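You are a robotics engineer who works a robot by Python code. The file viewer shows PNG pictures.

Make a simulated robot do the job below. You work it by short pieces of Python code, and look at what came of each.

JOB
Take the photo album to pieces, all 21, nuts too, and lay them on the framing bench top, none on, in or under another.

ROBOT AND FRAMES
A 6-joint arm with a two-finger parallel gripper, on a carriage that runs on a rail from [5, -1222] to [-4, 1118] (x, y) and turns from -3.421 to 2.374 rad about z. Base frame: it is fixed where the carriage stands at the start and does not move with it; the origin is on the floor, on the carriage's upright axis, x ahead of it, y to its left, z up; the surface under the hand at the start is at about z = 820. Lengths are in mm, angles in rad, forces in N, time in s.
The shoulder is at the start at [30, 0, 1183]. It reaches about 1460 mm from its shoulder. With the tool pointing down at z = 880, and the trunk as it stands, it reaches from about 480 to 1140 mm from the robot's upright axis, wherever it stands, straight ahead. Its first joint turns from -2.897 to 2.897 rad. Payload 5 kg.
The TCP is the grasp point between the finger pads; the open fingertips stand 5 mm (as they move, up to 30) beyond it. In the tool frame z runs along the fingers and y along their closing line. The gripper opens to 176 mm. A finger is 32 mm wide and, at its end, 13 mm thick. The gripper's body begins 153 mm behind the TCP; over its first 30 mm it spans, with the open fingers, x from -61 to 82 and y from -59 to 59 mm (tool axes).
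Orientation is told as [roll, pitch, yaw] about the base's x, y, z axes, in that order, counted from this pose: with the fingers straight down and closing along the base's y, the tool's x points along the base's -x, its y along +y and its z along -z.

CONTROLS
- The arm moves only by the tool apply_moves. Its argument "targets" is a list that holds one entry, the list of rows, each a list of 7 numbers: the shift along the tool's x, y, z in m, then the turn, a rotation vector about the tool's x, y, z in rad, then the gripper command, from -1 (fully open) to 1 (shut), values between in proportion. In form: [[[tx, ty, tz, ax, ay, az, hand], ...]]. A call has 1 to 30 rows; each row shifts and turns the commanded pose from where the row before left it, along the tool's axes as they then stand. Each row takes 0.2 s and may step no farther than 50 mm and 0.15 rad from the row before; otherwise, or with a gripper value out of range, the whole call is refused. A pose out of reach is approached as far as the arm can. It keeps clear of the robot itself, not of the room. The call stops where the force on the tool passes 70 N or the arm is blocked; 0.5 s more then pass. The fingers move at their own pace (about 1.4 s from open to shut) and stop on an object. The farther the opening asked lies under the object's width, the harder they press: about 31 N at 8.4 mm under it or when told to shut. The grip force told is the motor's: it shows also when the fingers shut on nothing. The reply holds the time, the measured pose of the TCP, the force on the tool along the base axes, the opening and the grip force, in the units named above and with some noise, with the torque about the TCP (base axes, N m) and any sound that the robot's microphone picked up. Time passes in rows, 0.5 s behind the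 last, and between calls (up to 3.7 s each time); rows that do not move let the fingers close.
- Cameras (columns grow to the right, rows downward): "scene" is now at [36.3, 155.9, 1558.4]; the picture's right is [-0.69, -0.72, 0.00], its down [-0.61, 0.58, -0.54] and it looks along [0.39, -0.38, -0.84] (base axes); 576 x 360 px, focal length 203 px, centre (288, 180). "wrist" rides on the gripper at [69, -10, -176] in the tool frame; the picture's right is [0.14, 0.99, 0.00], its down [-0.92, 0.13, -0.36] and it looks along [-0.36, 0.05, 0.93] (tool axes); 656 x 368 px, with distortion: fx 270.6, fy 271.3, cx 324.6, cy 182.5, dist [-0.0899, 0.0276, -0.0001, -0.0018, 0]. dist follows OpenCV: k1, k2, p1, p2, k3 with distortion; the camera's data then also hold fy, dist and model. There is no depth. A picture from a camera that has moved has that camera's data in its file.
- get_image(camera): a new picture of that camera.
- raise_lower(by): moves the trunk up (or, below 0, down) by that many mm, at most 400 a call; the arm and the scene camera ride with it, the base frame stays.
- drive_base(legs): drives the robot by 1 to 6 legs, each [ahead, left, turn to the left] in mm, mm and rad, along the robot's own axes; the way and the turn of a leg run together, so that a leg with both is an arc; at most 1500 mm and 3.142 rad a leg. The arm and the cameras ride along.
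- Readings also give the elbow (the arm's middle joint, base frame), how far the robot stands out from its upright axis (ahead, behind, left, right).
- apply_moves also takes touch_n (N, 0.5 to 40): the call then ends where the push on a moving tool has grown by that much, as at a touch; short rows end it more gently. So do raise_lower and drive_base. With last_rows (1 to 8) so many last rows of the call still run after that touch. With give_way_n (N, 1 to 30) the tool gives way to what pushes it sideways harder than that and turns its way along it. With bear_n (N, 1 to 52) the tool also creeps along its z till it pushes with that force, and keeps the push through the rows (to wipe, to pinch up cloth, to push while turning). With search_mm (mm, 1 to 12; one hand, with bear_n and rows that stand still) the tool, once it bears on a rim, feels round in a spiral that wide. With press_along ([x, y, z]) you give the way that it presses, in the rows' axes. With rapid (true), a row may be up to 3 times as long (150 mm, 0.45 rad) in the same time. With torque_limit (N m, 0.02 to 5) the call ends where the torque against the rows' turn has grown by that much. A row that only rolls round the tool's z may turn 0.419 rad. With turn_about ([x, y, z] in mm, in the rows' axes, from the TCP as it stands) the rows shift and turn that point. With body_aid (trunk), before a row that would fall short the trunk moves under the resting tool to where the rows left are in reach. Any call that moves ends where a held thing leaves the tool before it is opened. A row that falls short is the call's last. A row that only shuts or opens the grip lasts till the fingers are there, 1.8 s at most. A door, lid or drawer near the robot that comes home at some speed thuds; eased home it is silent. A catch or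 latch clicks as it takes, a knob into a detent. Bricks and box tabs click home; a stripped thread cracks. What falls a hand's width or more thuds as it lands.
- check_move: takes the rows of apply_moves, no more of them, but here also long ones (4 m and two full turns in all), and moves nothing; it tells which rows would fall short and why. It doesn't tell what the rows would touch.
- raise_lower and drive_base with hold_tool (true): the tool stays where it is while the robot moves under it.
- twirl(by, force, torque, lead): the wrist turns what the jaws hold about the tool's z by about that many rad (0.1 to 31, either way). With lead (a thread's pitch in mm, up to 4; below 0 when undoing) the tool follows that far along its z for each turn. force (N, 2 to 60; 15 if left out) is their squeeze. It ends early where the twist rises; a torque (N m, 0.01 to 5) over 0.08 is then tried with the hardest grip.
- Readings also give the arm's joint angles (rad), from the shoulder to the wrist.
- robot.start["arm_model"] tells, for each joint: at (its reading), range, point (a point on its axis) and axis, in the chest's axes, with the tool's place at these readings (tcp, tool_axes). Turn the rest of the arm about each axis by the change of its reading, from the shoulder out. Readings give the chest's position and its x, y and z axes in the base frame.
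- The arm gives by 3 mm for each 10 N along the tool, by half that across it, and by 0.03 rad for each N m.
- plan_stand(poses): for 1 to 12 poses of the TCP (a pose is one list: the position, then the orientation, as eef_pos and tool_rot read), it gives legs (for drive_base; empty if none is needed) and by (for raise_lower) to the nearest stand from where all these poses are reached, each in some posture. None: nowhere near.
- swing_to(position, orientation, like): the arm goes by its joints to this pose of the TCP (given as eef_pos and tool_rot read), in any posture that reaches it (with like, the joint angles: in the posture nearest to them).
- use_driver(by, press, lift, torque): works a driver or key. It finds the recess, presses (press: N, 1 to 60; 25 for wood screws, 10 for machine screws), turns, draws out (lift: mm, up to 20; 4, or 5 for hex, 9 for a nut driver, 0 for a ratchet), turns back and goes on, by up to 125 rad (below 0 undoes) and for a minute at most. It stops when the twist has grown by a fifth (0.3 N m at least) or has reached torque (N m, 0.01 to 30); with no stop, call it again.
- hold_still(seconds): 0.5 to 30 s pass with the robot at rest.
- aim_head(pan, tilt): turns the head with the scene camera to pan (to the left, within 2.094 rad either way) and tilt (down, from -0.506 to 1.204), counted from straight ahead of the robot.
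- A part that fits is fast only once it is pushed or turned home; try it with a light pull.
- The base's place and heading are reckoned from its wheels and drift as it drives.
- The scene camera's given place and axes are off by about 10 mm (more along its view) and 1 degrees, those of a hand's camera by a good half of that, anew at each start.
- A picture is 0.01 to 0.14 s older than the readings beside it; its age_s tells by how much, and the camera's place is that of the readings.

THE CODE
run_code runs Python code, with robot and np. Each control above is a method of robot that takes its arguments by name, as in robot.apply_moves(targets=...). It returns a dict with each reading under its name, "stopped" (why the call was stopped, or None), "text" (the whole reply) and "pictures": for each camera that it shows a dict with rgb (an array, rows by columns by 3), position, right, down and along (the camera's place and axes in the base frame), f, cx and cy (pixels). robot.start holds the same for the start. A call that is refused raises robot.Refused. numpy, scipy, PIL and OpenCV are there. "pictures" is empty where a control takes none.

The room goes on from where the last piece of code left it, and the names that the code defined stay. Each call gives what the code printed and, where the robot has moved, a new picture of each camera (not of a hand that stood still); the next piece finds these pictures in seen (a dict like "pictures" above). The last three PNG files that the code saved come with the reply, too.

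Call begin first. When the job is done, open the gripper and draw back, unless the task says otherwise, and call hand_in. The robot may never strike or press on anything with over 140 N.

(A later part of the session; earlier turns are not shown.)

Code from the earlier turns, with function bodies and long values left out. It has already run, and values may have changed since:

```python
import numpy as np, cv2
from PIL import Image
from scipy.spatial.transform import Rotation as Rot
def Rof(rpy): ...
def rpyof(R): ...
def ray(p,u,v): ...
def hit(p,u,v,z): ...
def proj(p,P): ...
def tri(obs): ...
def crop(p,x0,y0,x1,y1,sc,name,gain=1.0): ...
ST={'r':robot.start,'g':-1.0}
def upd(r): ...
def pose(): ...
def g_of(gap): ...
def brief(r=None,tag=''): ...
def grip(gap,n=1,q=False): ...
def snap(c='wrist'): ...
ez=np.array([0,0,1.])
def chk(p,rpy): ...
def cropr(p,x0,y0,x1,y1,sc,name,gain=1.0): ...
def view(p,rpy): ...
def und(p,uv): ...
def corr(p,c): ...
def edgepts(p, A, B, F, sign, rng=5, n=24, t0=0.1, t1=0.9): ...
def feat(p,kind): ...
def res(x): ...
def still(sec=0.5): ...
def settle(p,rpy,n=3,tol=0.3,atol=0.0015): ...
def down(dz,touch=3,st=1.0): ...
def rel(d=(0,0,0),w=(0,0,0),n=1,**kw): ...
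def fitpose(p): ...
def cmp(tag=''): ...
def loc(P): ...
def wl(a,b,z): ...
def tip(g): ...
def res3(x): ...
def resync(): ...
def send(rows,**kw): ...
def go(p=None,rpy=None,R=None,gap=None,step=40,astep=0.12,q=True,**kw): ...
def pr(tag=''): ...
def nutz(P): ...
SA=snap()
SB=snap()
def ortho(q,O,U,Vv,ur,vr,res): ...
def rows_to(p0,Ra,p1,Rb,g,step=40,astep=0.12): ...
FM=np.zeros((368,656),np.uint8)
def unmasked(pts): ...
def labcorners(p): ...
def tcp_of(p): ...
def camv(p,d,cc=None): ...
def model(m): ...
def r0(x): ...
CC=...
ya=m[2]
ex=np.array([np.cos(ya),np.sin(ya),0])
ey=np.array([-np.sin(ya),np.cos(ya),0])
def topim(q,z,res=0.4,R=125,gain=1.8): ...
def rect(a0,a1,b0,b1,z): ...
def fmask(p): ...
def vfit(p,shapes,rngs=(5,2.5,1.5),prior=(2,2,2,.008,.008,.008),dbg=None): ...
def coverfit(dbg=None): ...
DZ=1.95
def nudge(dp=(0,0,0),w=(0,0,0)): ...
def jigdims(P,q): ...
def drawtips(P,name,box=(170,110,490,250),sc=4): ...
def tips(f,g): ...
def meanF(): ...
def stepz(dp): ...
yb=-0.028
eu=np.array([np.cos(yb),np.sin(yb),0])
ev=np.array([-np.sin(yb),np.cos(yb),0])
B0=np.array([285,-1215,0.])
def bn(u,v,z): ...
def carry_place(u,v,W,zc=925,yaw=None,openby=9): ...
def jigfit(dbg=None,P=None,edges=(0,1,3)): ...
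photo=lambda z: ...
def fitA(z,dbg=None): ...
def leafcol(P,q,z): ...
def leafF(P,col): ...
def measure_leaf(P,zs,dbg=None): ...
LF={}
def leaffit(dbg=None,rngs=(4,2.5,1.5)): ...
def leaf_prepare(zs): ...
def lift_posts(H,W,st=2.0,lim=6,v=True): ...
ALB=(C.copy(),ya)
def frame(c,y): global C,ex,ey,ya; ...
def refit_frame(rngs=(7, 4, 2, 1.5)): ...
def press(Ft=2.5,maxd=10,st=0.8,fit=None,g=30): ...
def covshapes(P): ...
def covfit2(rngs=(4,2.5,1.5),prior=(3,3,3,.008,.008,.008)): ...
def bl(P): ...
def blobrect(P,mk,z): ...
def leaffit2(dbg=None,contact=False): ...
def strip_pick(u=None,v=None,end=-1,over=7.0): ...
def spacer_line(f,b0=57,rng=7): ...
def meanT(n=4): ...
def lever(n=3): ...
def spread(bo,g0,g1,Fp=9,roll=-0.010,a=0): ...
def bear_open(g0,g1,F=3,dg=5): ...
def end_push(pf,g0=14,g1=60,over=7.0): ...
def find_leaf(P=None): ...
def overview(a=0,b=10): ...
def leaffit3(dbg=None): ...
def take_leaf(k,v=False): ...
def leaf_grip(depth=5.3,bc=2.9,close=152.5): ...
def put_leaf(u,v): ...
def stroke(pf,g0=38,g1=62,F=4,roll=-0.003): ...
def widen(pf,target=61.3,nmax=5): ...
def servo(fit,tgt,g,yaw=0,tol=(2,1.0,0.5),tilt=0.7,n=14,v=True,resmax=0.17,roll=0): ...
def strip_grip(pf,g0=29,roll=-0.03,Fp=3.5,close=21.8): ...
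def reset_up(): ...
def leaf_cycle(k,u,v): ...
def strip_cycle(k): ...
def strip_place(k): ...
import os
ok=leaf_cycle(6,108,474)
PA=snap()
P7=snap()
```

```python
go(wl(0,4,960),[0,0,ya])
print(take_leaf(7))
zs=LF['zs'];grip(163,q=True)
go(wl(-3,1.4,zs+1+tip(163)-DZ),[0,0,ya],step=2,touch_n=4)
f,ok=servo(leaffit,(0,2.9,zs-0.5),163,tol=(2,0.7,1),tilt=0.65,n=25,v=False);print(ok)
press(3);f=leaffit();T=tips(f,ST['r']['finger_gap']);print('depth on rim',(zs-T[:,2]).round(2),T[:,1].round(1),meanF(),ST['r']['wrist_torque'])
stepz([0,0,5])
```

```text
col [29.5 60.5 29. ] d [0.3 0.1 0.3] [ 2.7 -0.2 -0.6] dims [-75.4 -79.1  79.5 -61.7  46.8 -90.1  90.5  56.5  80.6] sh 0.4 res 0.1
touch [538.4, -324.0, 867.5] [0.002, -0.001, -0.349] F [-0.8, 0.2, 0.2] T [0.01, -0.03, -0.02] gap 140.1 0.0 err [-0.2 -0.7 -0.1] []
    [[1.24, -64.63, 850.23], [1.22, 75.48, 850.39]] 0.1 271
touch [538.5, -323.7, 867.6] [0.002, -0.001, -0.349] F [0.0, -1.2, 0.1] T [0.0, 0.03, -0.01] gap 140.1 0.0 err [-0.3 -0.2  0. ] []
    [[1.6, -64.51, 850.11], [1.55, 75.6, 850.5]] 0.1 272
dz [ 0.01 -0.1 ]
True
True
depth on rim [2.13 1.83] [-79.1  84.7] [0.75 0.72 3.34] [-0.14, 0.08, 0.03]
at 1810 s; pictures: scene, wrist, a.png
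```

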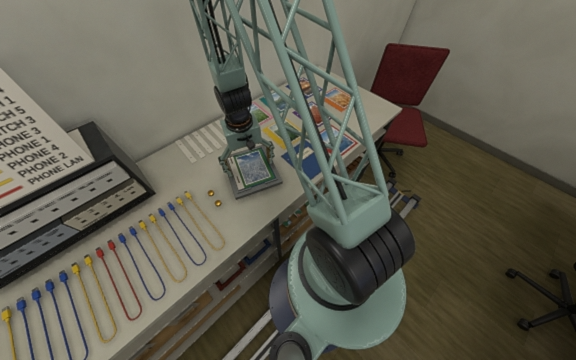

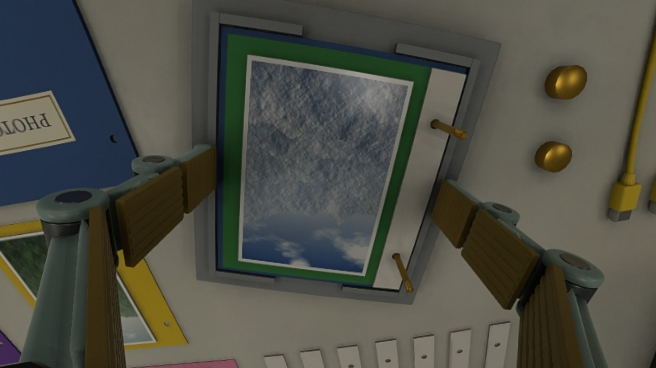

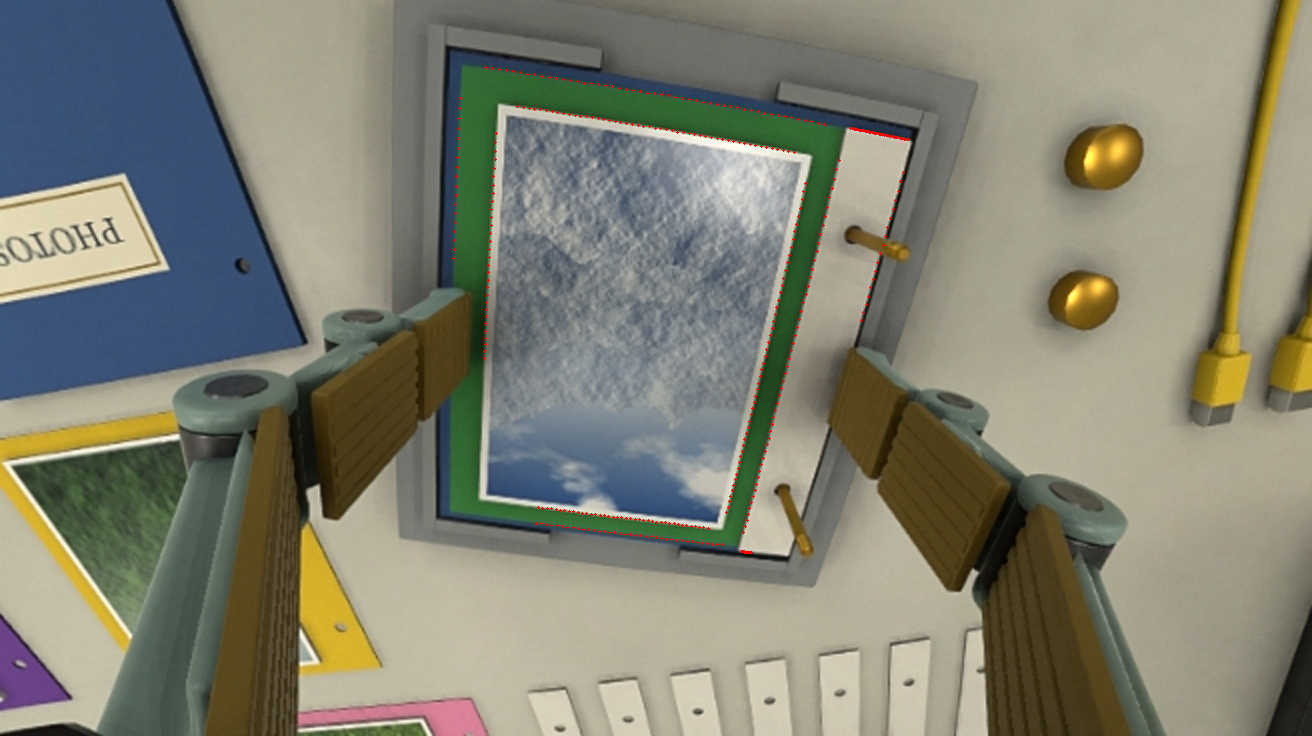

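```python
rel([0,0,60],n=3)
qa,qb=corr(SA,CC),corr(SB,CC)
for uv in [(181,293),(408,318),(165,5),(515,5),(464,170)]: X=hit(qb,*uv,820);print(uv,X.round(),bl(X).round())
go(bn(150,200,1050),[0,0,yb],gap=176);still();PB=snap();qq=corr(PB,CC)
def benchmap(qs,u0=-40,u1=700,v0=-60,v1=1300,res=1.0):
    us=np.arange(u0,u1,res);vs=np.arange(v1,v0,-res)
    G=B0[None,None]+us[None,:,None]*eu+vs[:,None,None]*ev+ez*821
    out=np.zeros((len(vs),len(us),3),np.uint8);best=np.full((len(vs),len(us)),1e9)
    for q in qs:
        Pq=G.reshape(-1,3)-q['position'];dep=Pq@q['along'];rr=np.hypot(Pq@q['right'],Pq@q['down'])/np.maximum(dep,1e-3)
        uv=proj(q,G.reshape(-1,3)).reshape(len(vs),len(us),2).astype(np.float32)
        im=cv2.remap(q['rgb'],uv[...,0],uv[...,1],cv2.INTER_CUBIC)
        ok=cv2.remap((1-FM).astype(np.uint8),uv[...,0],uv[...,1],cv2.INTER_NEAREST)>0
        ok&=((dep>0)&(rr<1.7)).reshape(ok.shape)
        d=np.linalg.norm(Pq,axis=1).reshape(ok.shape);sel=ok&(d<best);out[sel]=im[sel];best[sel]=d[sel]
    out=np.clip(out*1.5,0,255).astype(np.uint8)
    for t in range(0,700,100):
        x=int((t-u0)/res);cv2.line(out,(x,0),(x,10),(255,0,0),1);cv2.line(out,(x,out.shape[0]-10),(x,out.shape[0]),(255,0,0),1);cv2.putText(out,str(t),(x-12,22),0,0.4,(255,0,0),1)
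    for t in range(0,int(v1),100):
        y=int((v1-t)/res);cv2.line(out,(0,y),(10,y),(255,0,0),1);cv2.putText(out,str(t),(12,y+4),0,0.4,(255,0,0),1)
    return out
go(bn(150,200,1050),[0,0,yb-1.5]);still();qq2=corr(snap(),CC)
Image.fromarray(benchmap([qq,qq2],v1=700,res=0.8)).save('a.png')
```

```text
(181, 293) [  306. -1224.   820.] [21. -9.]
(408, 318) [  943. -1219.   820.] [658.  15.]
(165, 5) [ 301. -546.  820.] [ -3. 670.]
(515, 5) [ 939. -442.  820.] [632. 791.]
(464, 170) [ 945. -768.  820.] [647. 465.]
at 1819 s; pictures: scene, wrist, a.png
```

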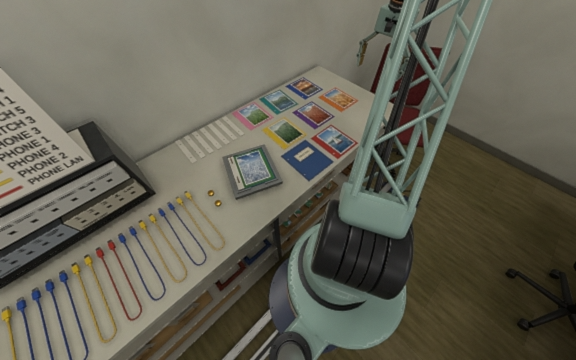

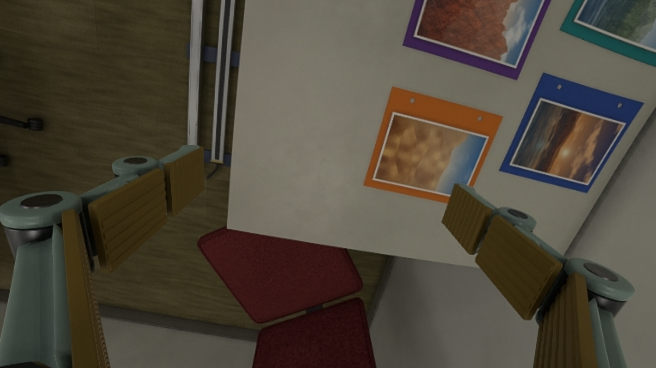

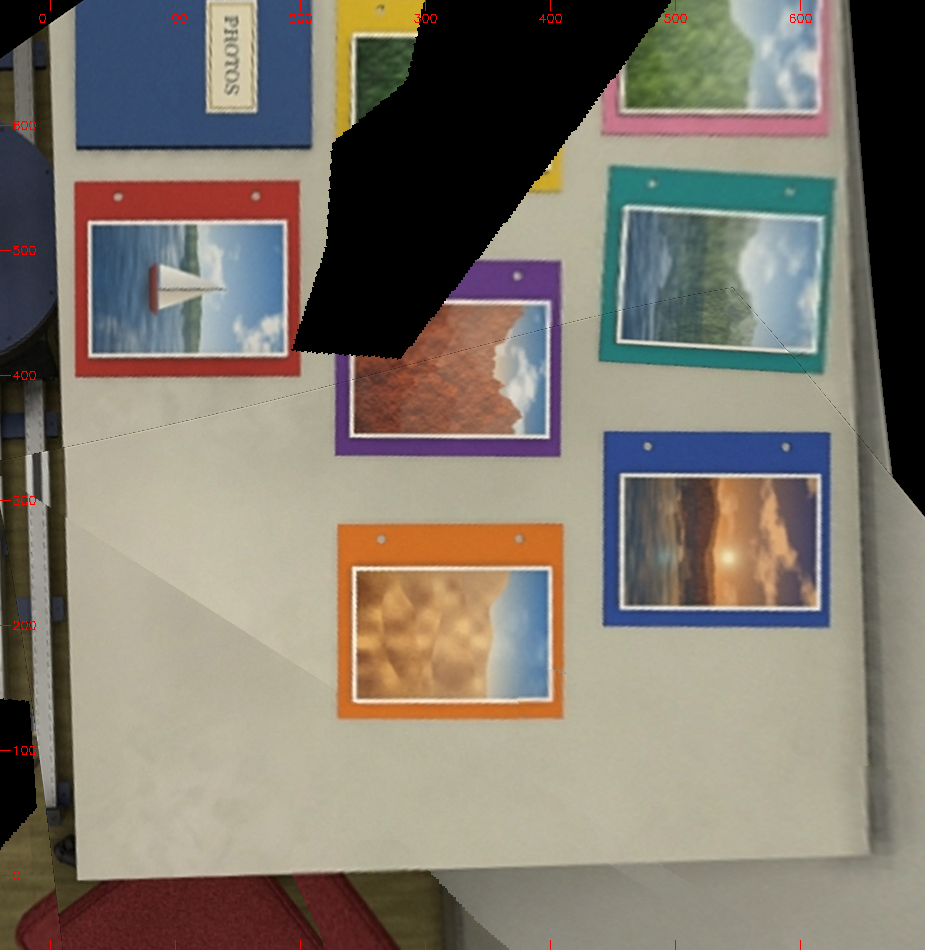

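```python
frame(*ALB)
go(bn(150,300,1050),[0,0,yb]);go(wl(0,30,1000),[0,0,ya+np.pi/2],gap=132)
chk(bn(118,358,870),[0,0,yb+np.pi/2])
go(wl(1.9,65,935),[0,0,ya+np.pi/2]);still()
f=leaffit('a.png');print(f['d'],f['res'],f['n'],tips(f,132))
P=f['q'];print([ (proj(P,wl(a,68.5,z))[0]).round(1) for a in(-55,55) for z in (850.4,892)])
crop(P,200,60,460,220,5,'b.png',1.5)
```

```text
every row is in reach
[ 1.38421254  0.42810102  1.13151694  0.00005142  0.00700151 -0.00080648] 0.10741666136958816 293 [[ 69.60092196  67.6515609  913.17039722]
 [-62.39986903  68.26044319 914.24342396]]
[array([384.7, 165.5]), array([395.3, 180.2]), array([274.4, 150.1]), array([266.3, 162.6])]
at 1827 s; pictures: scene, wrist, a.png, b.png
```

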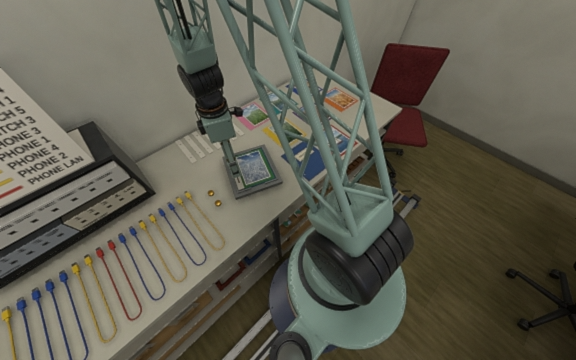

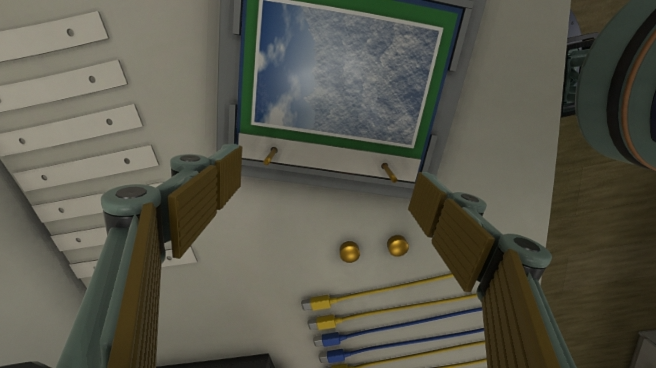

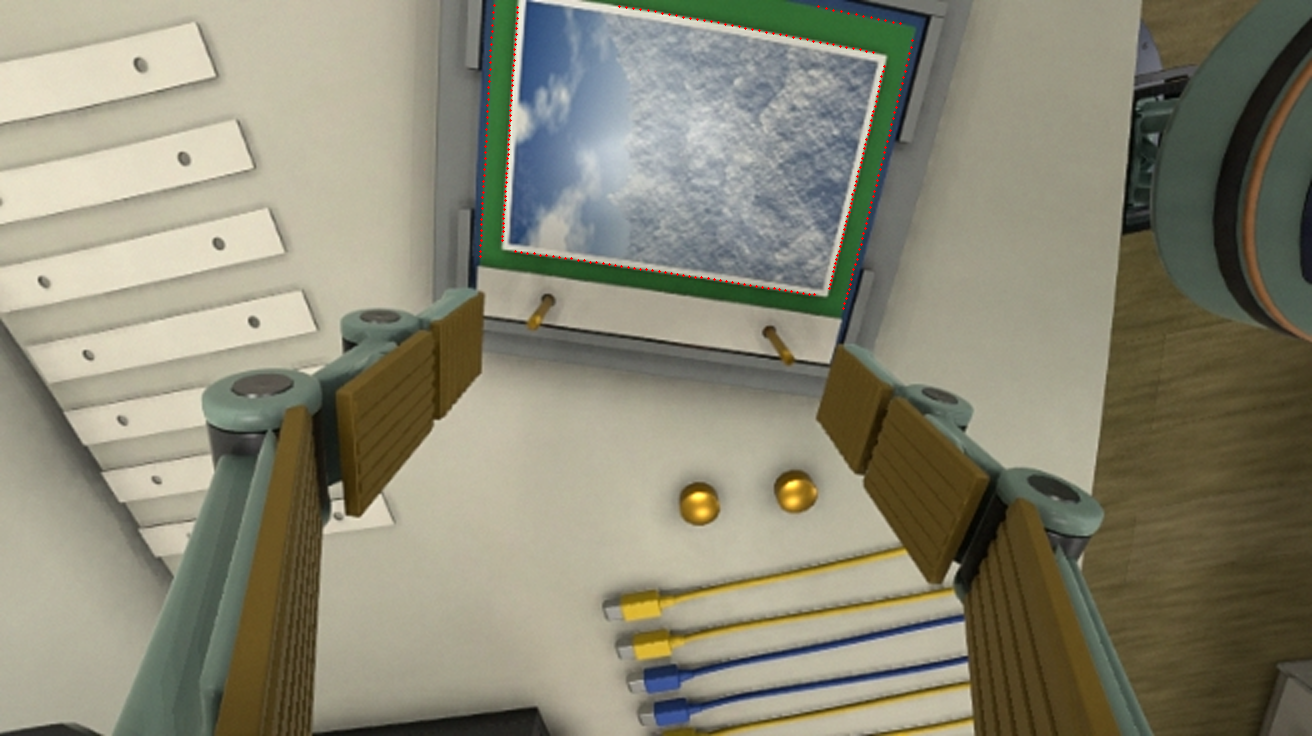

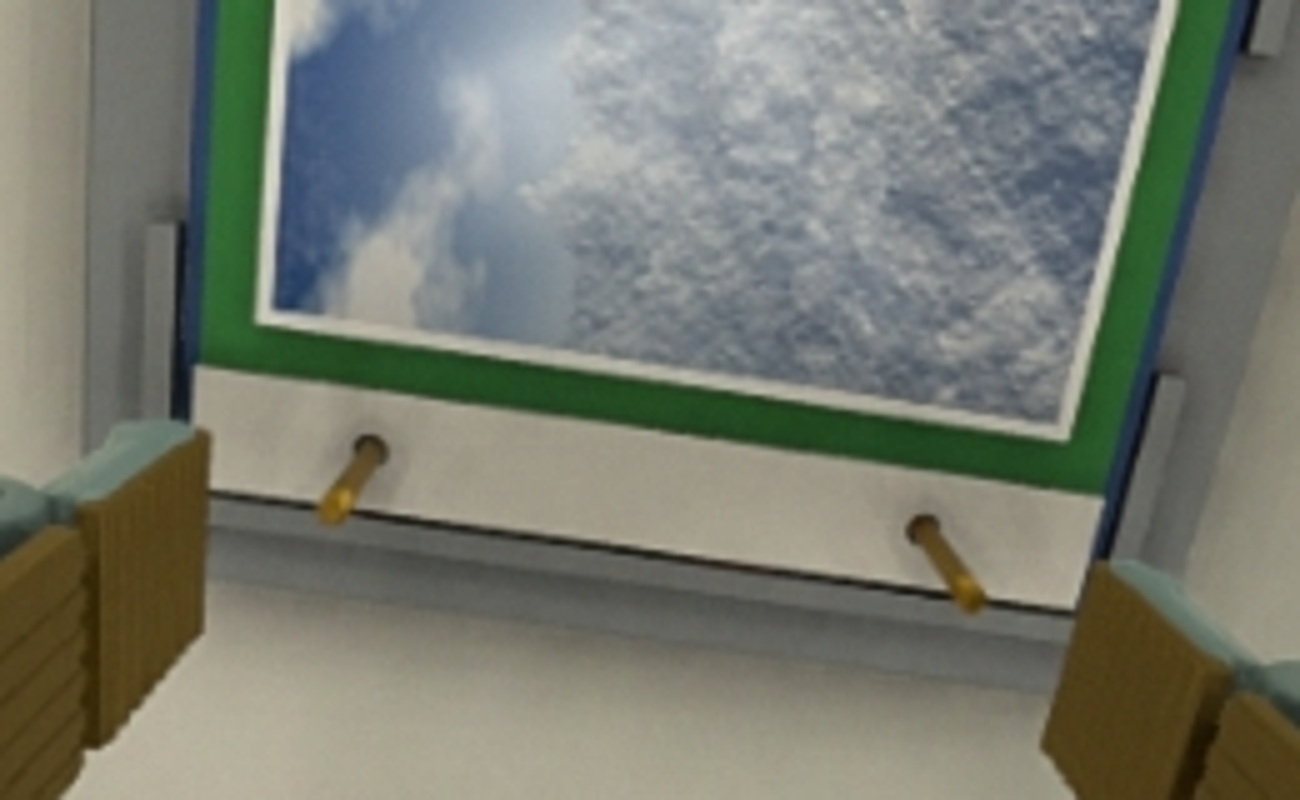

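```python
Y90=np.pi/2
go(wl(-0.5,65.3,900),[0,0,ya+Y90],step=8,touch_n=4)
go(wl(-0.5,65.3,858+tip(115)-DZ+0.6),[0,0,ya+Y90],step=4,touch_n=4);still()
f,ok=servo(leaffit,(0,68.5,858),115,yaw=Y90,tol=(0.8,2,1.5),tilt=1.0,n=15,resmax=0.2);print(ok)
if ok:
    grip(107,q=True);pr('grip');still();pr();print(meanF())
    f=leaffit();print(tips(f,115).round(1),rpyof(f['R']))
    crop(f['q'],170,0,490,260,3.5,'a.png',1.5)
```

```text
0 tips [[56.8, 68.0, 855.5], [-58.2, 68.4, 857.1]] e [0.7 0.3 1.7] w [  6.3 -13.8   3.1] res 0.1 228 F [0.5, -0.5, 0.6]
1 tips [[57.4, 68.0, 857.6], [-57.6, 68.5, 857.8]] e [0.1 0.2 0.3] w [ 2.3 -2.2  3.7] res 0.1 229 F [-1.0, 0.6, -0.8]
True
grip [558.8, -264.6, 881.0] [-0.012, -0.006, 1.217] F [0.4, -0.5, 0.6] T [-0.1, -0.19, -0.07] gap 114.7 23.6 err [-0.6  0.5 -0.1] []
 [558.8, -264.6, 881.1] [-0.012, -0.006, 1.217] F [-0.2, 0.2, 0.5] T [-0.09, -0.17, -0.01] gap 114.7 23.7 err [-0.6  0.5 -0. ] []
[0.1  0.16 0.26]
[[ 58.   68.2 857.9]
 [-57.   68.7 858.2]] [ 0.00281283 -0.00282626  1.21617167]
at 1834 s; pictures: scene, wrist, a.png
```

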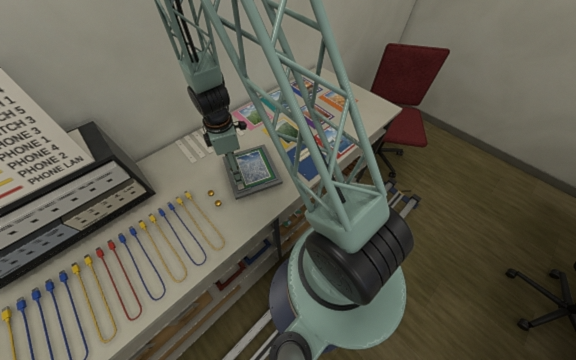

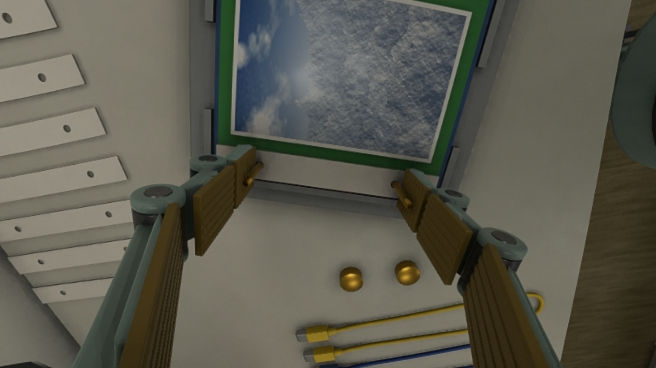

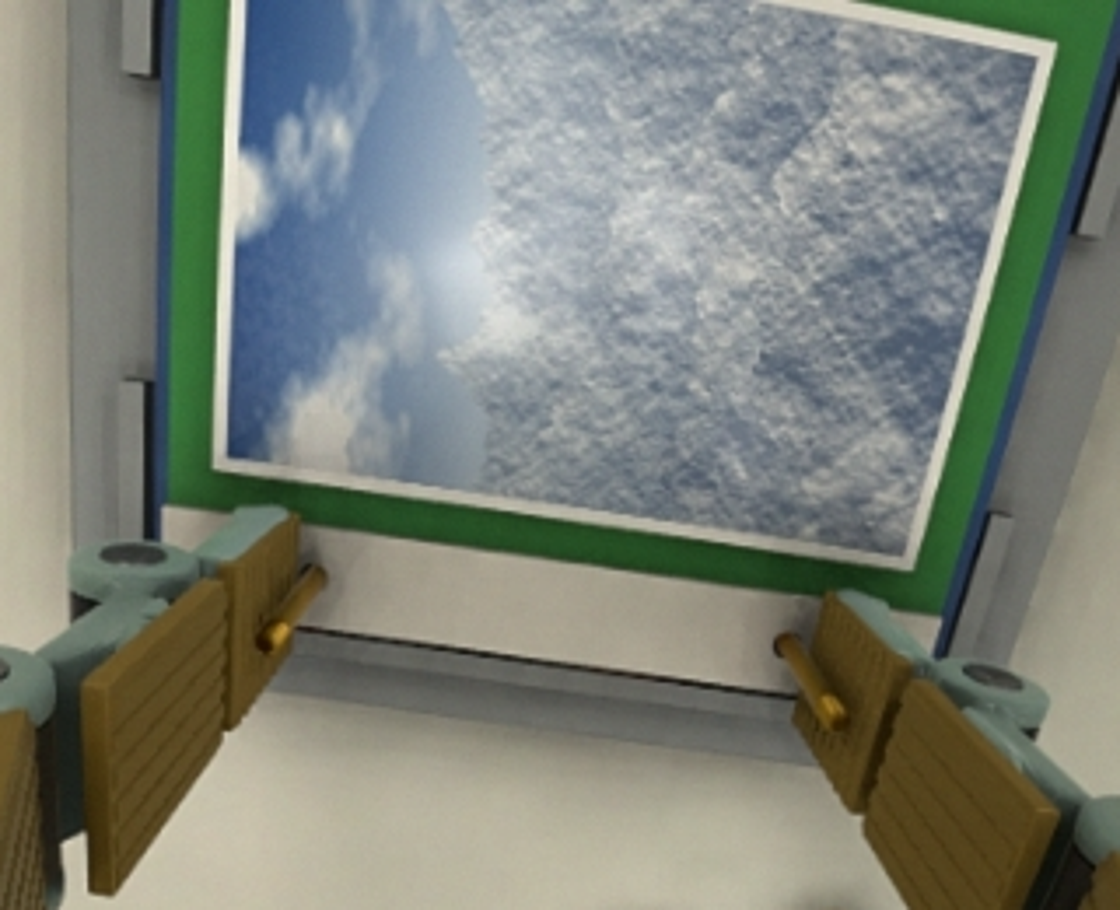

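```python
def relpose():
    P=snap();t,R=tcp_of(P);P=dict(P)
    # carry the picture back to the grip pose, so the fit shows slip in the hand only
    Rr=GR[1]@R.T;P['position']=GR[0]+Rr@(np.array(P['position'])-t)
    for k in('right','down','along'): P[k]=Rr@np.array(P[k])
    zs=LF['zs'];x=LF['x'];mn=P['rgb'].astype(float).min(2)
    f=vfit(P,[(rect(-90,90,x[0],57,zs-2.4),leafF(P,LF['col']),(0,2)),(rect(*x[1:5],zs),mn,range(4))],rngs=(4,2.5,1.5),prior=(3,3,3,.03,.03,.03))
    return f['d'][:3].round(1),(np.array([f['d'][3:]@ex,f['d'][3:]@ey,f['d'][5]])*1000).round(1),round(f['res'],2)
GR=(f['t'],f['R']);print(relpose())
for i in range(7):
    F=meanF();lat=np.r_[F[:2],0]*0.25*(np.linalg.norm(F[:2])>0.9)
    r=stepz(lat+[0,0,2]);print(r['eef_pos'],meanF().round(1),r['wrist_torque'],r['finger_gap'],relpose())
    if meanF()[2]<-6 or r['stopped']: break
still(2);print(meanF(),relpose())
```

```text
(array([ 0.1, -0. , -0. ]), array([-0.4,  2.4, -0. ]), np.float64(0.1))
[559.2, -263.5, 883.2] [-0.2 -0.8 -2. ] [0.05, 0.03, -0.08] 114.7 (array([0.1, 0.1, 0. ]), array([-6.4,  0.6, -0.2]), np.float64(0.11))
[557.5, -264.9, 885.8] [ 0.4 -0.5 -1.7] [0.02, -0.05, 0.02] 114.7 (array([0.2, 0.4, 0.2]), array([-21.4,   0.3,  -0.4]), np.float64(0.11))
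[559.0, -265.0, 886.5] [-0.2  0.2 -1.4] [-0.02, -0.03, -0.03] 114.7 (array([0.3, 0.5, 0.2]), array([-30.6,   1.4,  -0.4]), np.float64(0.1))
[559.8, -264.2, 888.0] [-0.3 -0.3 -1.1] [0.01, -0.04, 0.01] 114.7 (array([0.4, 0.7, 0.3]), array([-42.2,   1.6,  -0.5]), np.float64(0.1))
[557.8, -265.6, 889.2] [-0.3  0.2 -1.2] [-0.02, -0.08, -0.01] 114.7 (array([0.4, 0.9, 0.3]), array([-49.7,   0.9,  -0.5]), np.float64(0.1))
[560.9, -265.6, 890.9] [-0.3  0.2 -1.3] [0.06, -0.03, 0.01] 114.7 (array([0.4, 1.1, 0.3]), array([-64.2,  -0.1,  -0.8]), np.float64(0.1))
[557.4, -265.0, 893.7] [ 0.3  0.  -1.2] [0.07, -0.04, -0.04] 114.7 (array([0.6, 1.4, 0.4]), array([-79.6,   1.8,  -0.5]), np.float64(0.1))
[-0.11 -0.16 -1.13] (array([0.6, 1.4, 0.4]), array([-80. ,   2.2,  -0.4]), np.float64(0.09))
at 1842 s; pictures: scene, wrist
```

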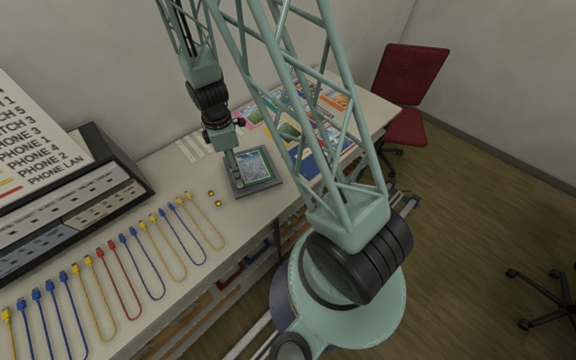

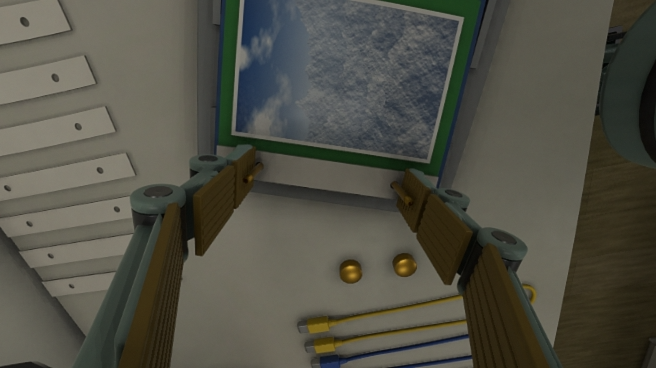

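```python
for i in range(8):
    F=meanF();r=stepz(ey*2.8+ex*np.clip((F@ex)*0.25,-1,1)*(abs(F@ex)>0.9));print(r['eef_pos'],meanF().round(1),r['wrist_torque'],r['finger_gap'])
    if np.linalg.norm(meanF())>7 or r['stopped']: break
print(relpose())
for i in range(14):
    r=stepz([0,0,-0.8]);print(r['eef_pos'],meanF().round(1))
    if meanF()[2]>0.5: break
```

```text
[561.0, -265.0, 893.2] [-0.7 -0.2 -0.9] [-0.02, -0.04, -0.04] 114.7
[561.7, -261.0, 893.6] [-0.6  0.2 -1.1] [0.06, -0.01, -0.06] 114.7
[562.5, -258.0, 894.4] [-0.5 -0.1 -1.1] [-0.07, -0.05, -0.1] 114.7
[564.7, -255.4, 894.0] [-0.6  0.2 -1. ] [-0.07, -0.06, -0.03] 114.7
[564.0, -253.2, 893.6] [-0.4 -0.1 -0.7] [0.0, -0.07, 0.04] 114.7
[564.4, -250.7, 894.1] [ 0.1 -0.  -1.1] [0.0, -0.12, 0.03] 114.7
[566.0, -247.8, 895.3] [-0.2  0.3 -1.2] [-0.09, -0.05, -0.08] 114.7
[568.0, -245.7, 895.2] [-0.   0.2 -0.8] [-0.01, -0.04, 0.01] 114.7
(array([0.6, 1.2, 0.8]), array([-76.6,   4.4,   4. ]), np.float64(0.1))
[566.8, -245.1, 894.2] [-0.   0.1 -0.6]
[566.6, -244.9, 892.4] [-0.3 -0.1 -0.7]
[566.6, -244.9, 892.2] [ 0.1  0.4 -0.3]
[568.2, -244.2, 890.9] [-0.4  0.5 -0.6]
[568.6, -244.7, 890.6] [-1.6  1.5 -0.5]
[567.7, -245.3, 889.3] [-1.2  0.7 -0.9]
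[567.8, -245.2, 889.2] [-1.4  0.7 -1.1]
[566.7, -245.5, 887.2] [-1.3  1.  -0.5]
[567.1, -245.4, 886.8] [-3.7  0.8  2.1]
at 1857 s; pictures: scene, wrist
```

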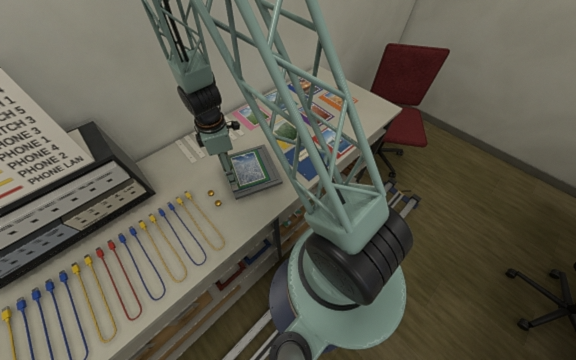

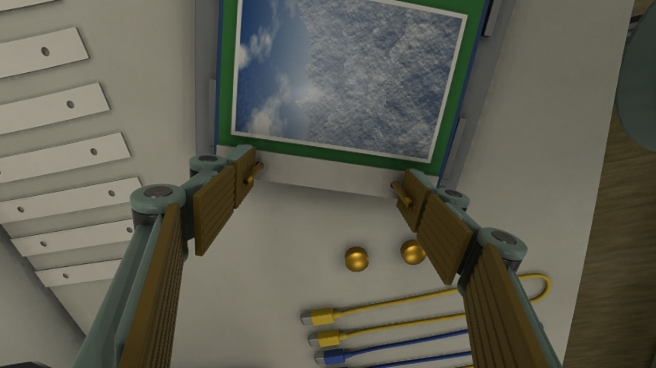

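```python
stepz([-1.0,0.3,0.3]);print(meanF())
grip(130,q=True);pr();rel([0,0,20],n=5);rel([0,0,50],n=3)
go(wl(0,22,960),[0,0,ya],gap=176);go(wl(0,22,915),[0,0,ya]);still();PA=snap()
crop(PA,190,0,500,300,3.5,'a.png',1.5)
```

```text
[-1.19  0.58  0.44]
 [567.1, -245.4, 886.9] [-0.013, -0.005, 1.223] F [-0.1, -0.7, 0.4] T [-0.02, 0.02, 0.01] gap 130.0 0.0 err [ 0.8 -0.6 -0.4] []
at 1866 s; pictures: scene, wrist, a.png
```

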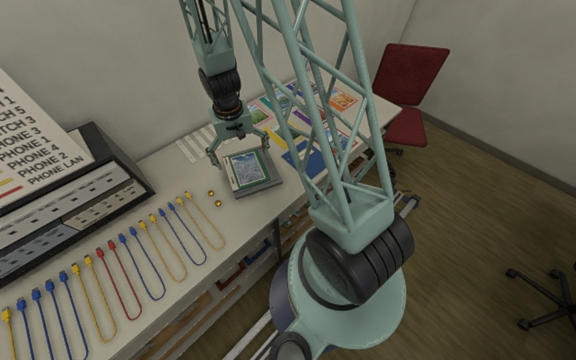

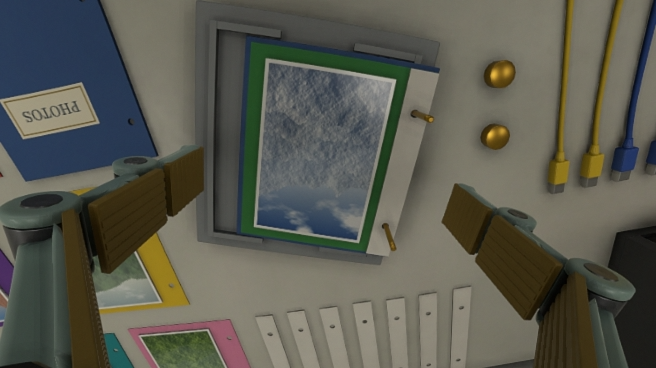

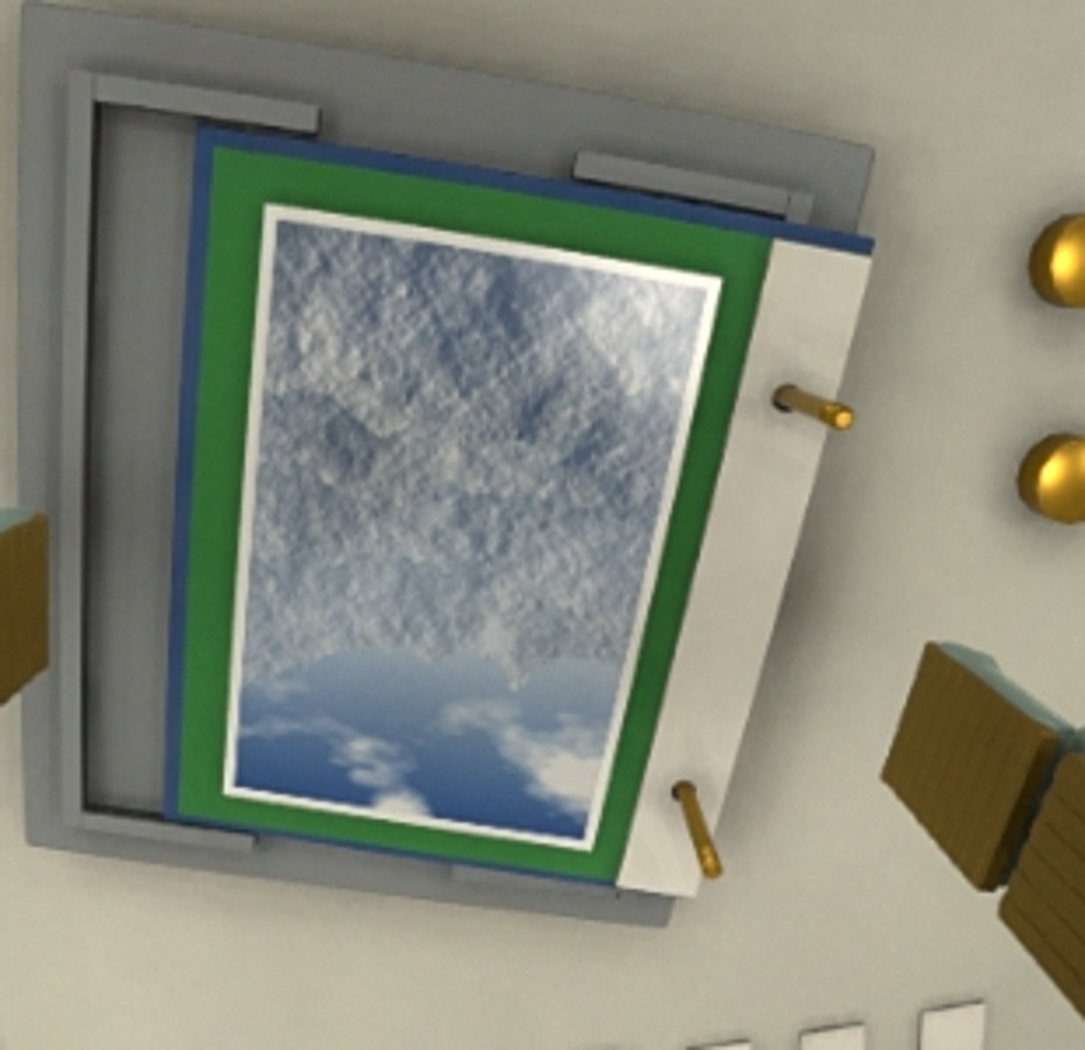

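```python
frame(ALB[0]+21.5*np.array([-np.sin(ALB[1]),np.cos(ALB[1]),0]),ALB[1]);LF['zs']=853.7;LF['dz']=0
TI={'d':np.zeros(6)}
def tiltfit(dbg=None):
    P=snap();zs=LF['zs'];x=LF['x'];mn=P['rgb'].astype(float).min(2)
    # express the camera in the tilted album's frame
    Rr=Rot.from_rotvec(-TI['tilt']*ex).as_matrix();O=wl(0,0,zs);P=dict(P);P['position']=O+Rr@(np.array(P['position'])-O)
    for k in('right','down','along'): P[k]=Rr@np.array(P[k])
    return vfit(P,[(rect(-90,90,x[0],57,zs-2.4),leafF(P,LF['col']),(0,2,3)),(rect(*x[1:5],zs),mn,range(4))],rngs=(4,2.5,1.5),prior=(3,3,3,.02,.01,.01),dbg=dbg)
TI['tilt']=0.042
f=tiltfit('a.png');print(f['d'].round(3),f['res'])
im,us,vs=ortho(f['q'],wl(0,0,853.7-6.3),ex,ey,(-110,110),(-100,100),0.25)
Fb=im[...,2].astype(float)-im[...,0];prof=Fb[:,300:580].mean(1);print([(round(v,1),round(p)) for v,p in zip(vs[::3],prof[::3]) if -86<v<-72])
```

```text
[-0.792  0.854  0.118 -0.002  0.001  0.002] 0.10011974575830723
[(np.float64(-72.5), 0), (np.float64(-73.2), 0), (np.float64(-74.0), 0), (np.float64(-74.8), 2), (np.float64(-75.5), 6), (np.float64(-76.2), 13), (np.float64(-77.0), 21), (np.float64(-77.8), 28), (np.float64(-78.5), 31), (np.float64(-79.2), 31), (np.float64(-80.0), 28), (np.float64(-80.8), 20), (np.float64(-81.5), 10), (np.float64(-82.2), 2), (np.float64(-83.0), -2), (np.float64(-83.8), -3), (np.float64(-84.5), -3), (np.float64(-85.2), -3)]
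at 1866 s; pictures: a.png
```

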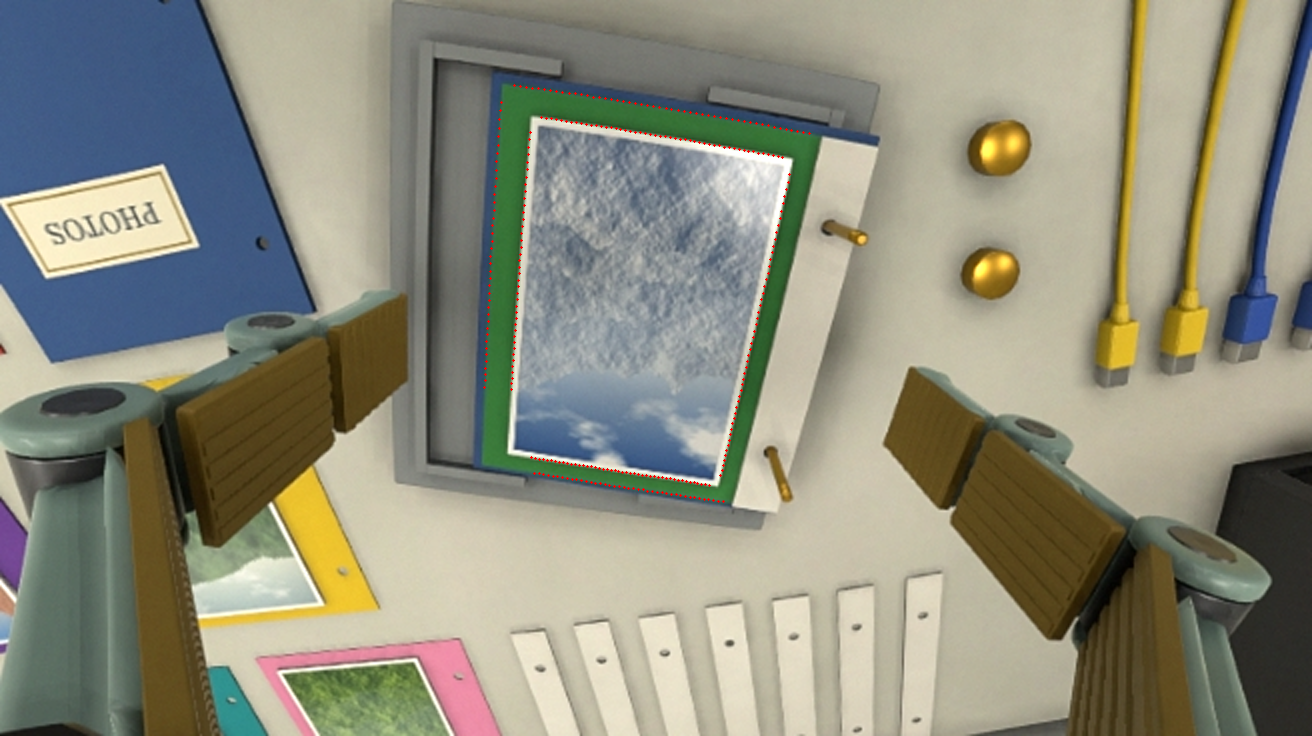

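```python
zs=LF['zs'];rl=0.036
go(wl(-3,-2.6,885),[rl,0,ya],gap=169,step=8);go(wl(-3,-2.6,zs-4+tip(169)-DZ),[rl,0,ya],step=3,touch_n=4);still()
f,ok=servo(tiltfit,(0,-0.2,zs-5),169,tol=(2,0.9,1.5),tilt=0.8,roll=-0.008,n=15,v=False);print(ok,tips(f,169).round(1))
press(2.0);f=tiltfit();g_=ST['r']['finger_gap'];T=tips(f,g_);print('floor depth',(zs-T[:,2]).round(2),T[:,1].round(1),meanF(),ST['r']['wrist_torque'])
```

```text
True [[ -1.  -85.2 848.5]
 [ -1.5  83.8 847.1]]
floor depth [ 8.4  11.68] [-86.2  83.4] [ 2.07 -0.77  4.68] [-0.52, 0.18, 0.32]
at 1876 s; pictures: scene, wrist
```

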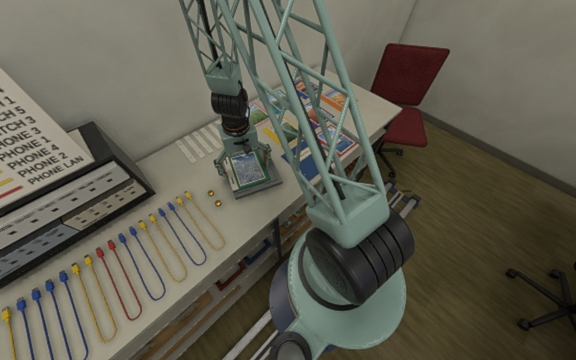

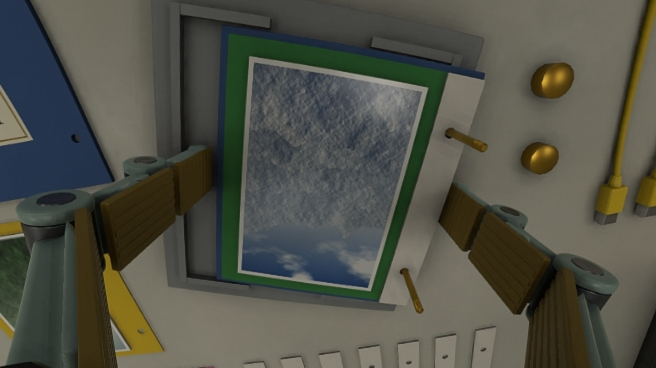

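```python
stepz([0,0,4.5])
f,ok=servo(tiltfit,(0,-0.2,zs-8.9),162,tol=(2,0.9,0.4),tilt=0.7,roll=-0.008,n=25,v=False);print(ok,(zs-tips(f,162)[:,2]).round(2),tips(f,162).round(1))
if ok:
    grip(156.5,q=True);pr('grip');f=tiltfit('a.png');T=tips(f,ST['r']['finger_gap']);print((zs-T[:,2]).round(2),T[:,:2].round(1))
```

```text
True [7.87 9.2 ] [[  0.4 -80.5 845.8]
 [ -0.1  81.5 844.5]]
grip [543.6, -306.3, 855.9] [0.032, -0.002, -0.354] F [0.0, -1.1, 2.4] T [-0.11, -0.22, -0.12] gap 161.8 18.0 err [-0.1  1.   1.2] []
[7.78 9.43] [[ -0.  -80.3]
 [  0.7  81.5]]
at 1879 s; pictures: scene, wrist, a.png
```

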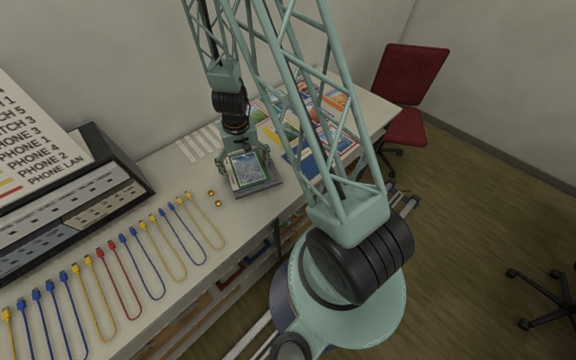

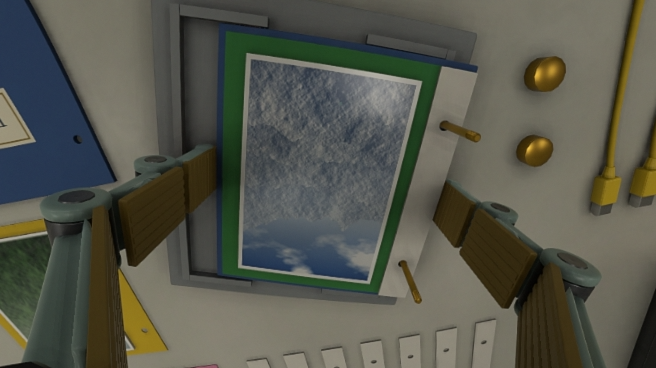

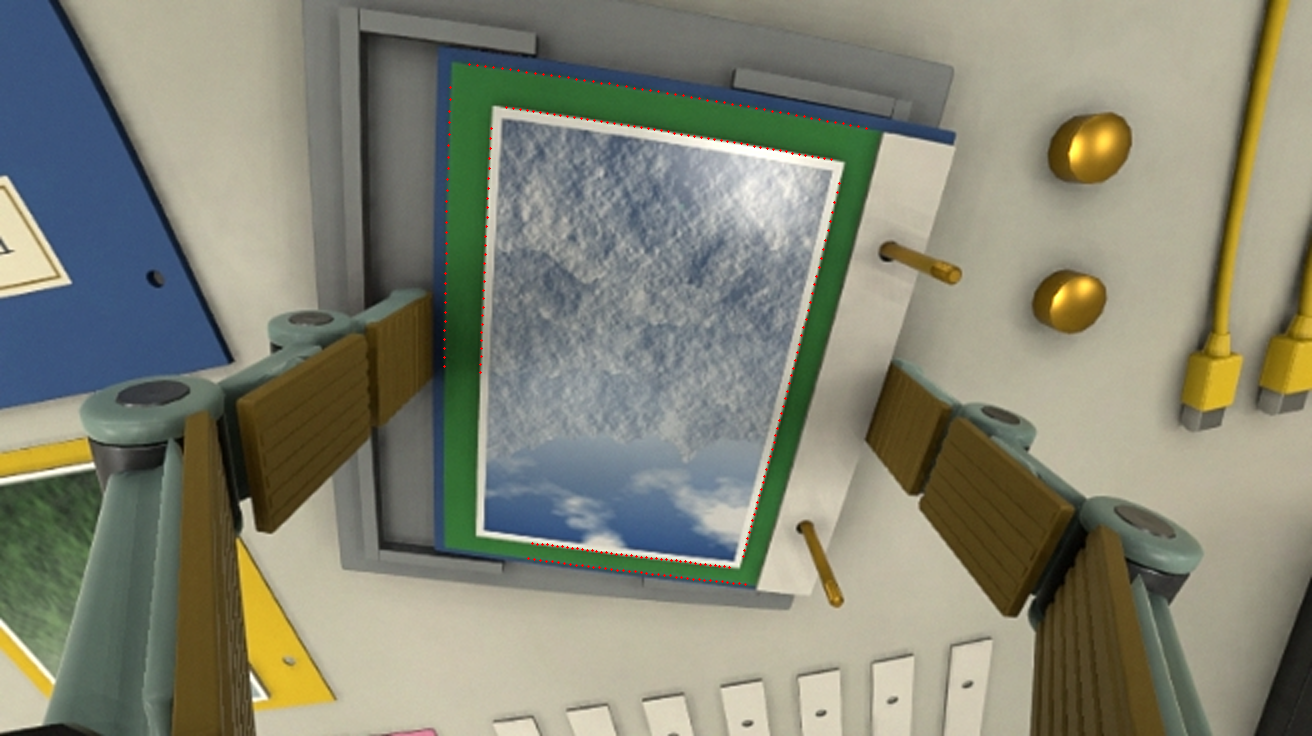

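```python
Pg=snap()
ok=lift_posts(10,162,v=True);still(2);print(ok,meanF())
P=snap();crop(P,190,0,500,320,3,'a.png',1.5)
```

```text
1 [-0.6 -0.7  1.2] [ 0.1  0.  -1.6] [0.01, -0.01, 0.01] 161.8 17.6
2 [ 0.5 -1.   4.2] [ 0.2  0.4 -1.6] [0.0, 0.02, 0.0] 161.8 17.3
3 [-0.3 -0.9  6.3] [-0.1 -0.  -1.6] [-0.01, 0.03, -0.01] 161.8 17.4
4 [-1.1 -1.2  8.6] [-0.1 -0.4 -1.9] [0.0, 0.04, -0.02] 161.8 17.3
5 [-0.4 -0.2  8.7] [ 0.2 -0.2 -1.9] [-0.03, -0.02, 0.01] 161.8 17.7
6 [ 0.5 -1.1  9.3] [-0.1 -0.2 -2.1] [0.0, -0.02, -0.02] 161.8 17.5
7 [ 1.3 -0.9 12.9] [ 0.2 -0.  -1.8] [0.03, 0.01, 0.01] 161.8 17.8
True [-0.03  0.   -1.7 ]
at 1888 s; pictures: scene, wrist, a.png
```

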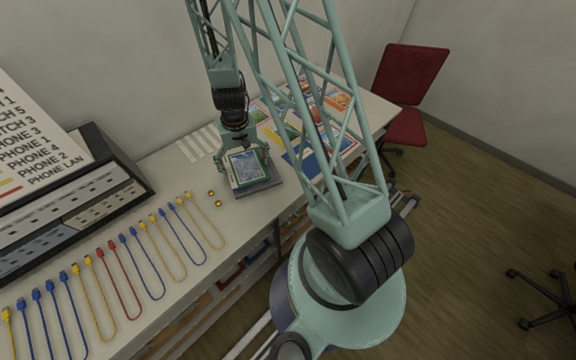

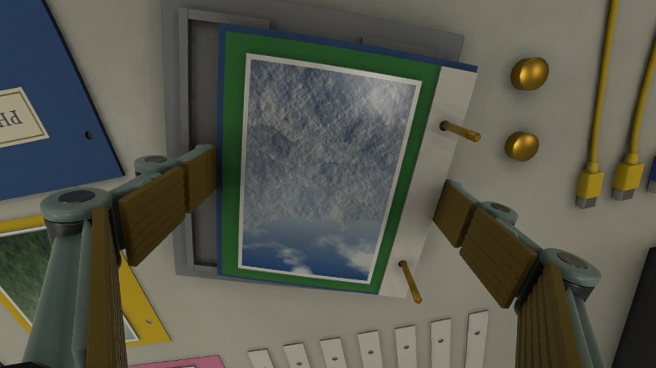

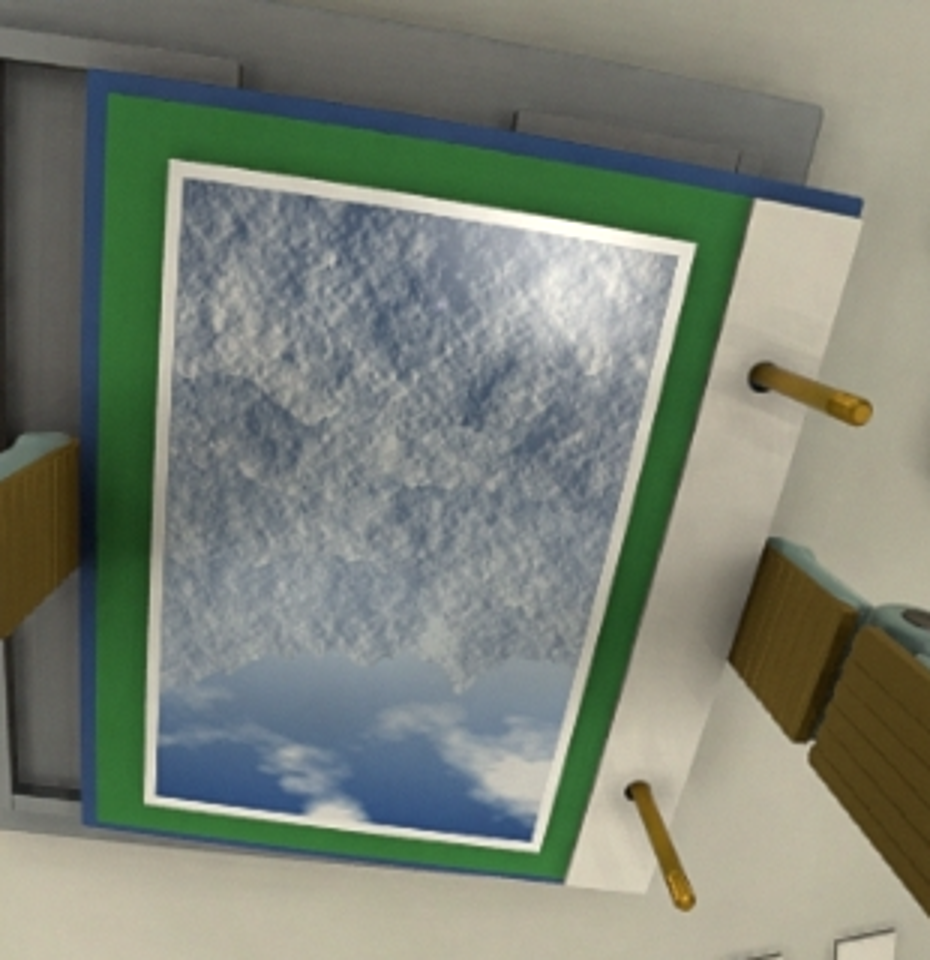

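```python
rel([0,0,10],n=4)
print(carry_place(115.5,290,162,zc=900))
P=snap();crop(P,190,0,500,300,3,'a.png',1.5)
```

```text
over [410.4, -927.4, 847.1] [-0.004, -0.001, -0.027] F [-0.4, 0.2, -2.1] T [-0.02, 0.01, 0.03] gap 161.8 17.7 err [1.6 0.8 2. ] []
down stopped in row 17: the force on the tool [410.2, -929.1, 831.1] [-0.004, -0.001, -0.027] F [0.4, 0.2, -0.9] T [0.06, 0.01, -0.01] gap 161.8 17.8 err [ 1.4 -0.9 -0. ] []
open [410.2, -929.2, 831.0] [-0.004, -0.001, -0.027] F [-0.5, 0.0, 0.5] T [0.0, -0.01, -0.02] gap 171.1 0.0 err [ 1.4 -1.  -0.1] []
True
at 1904 s; pictures: scene, wrist, a.png
```

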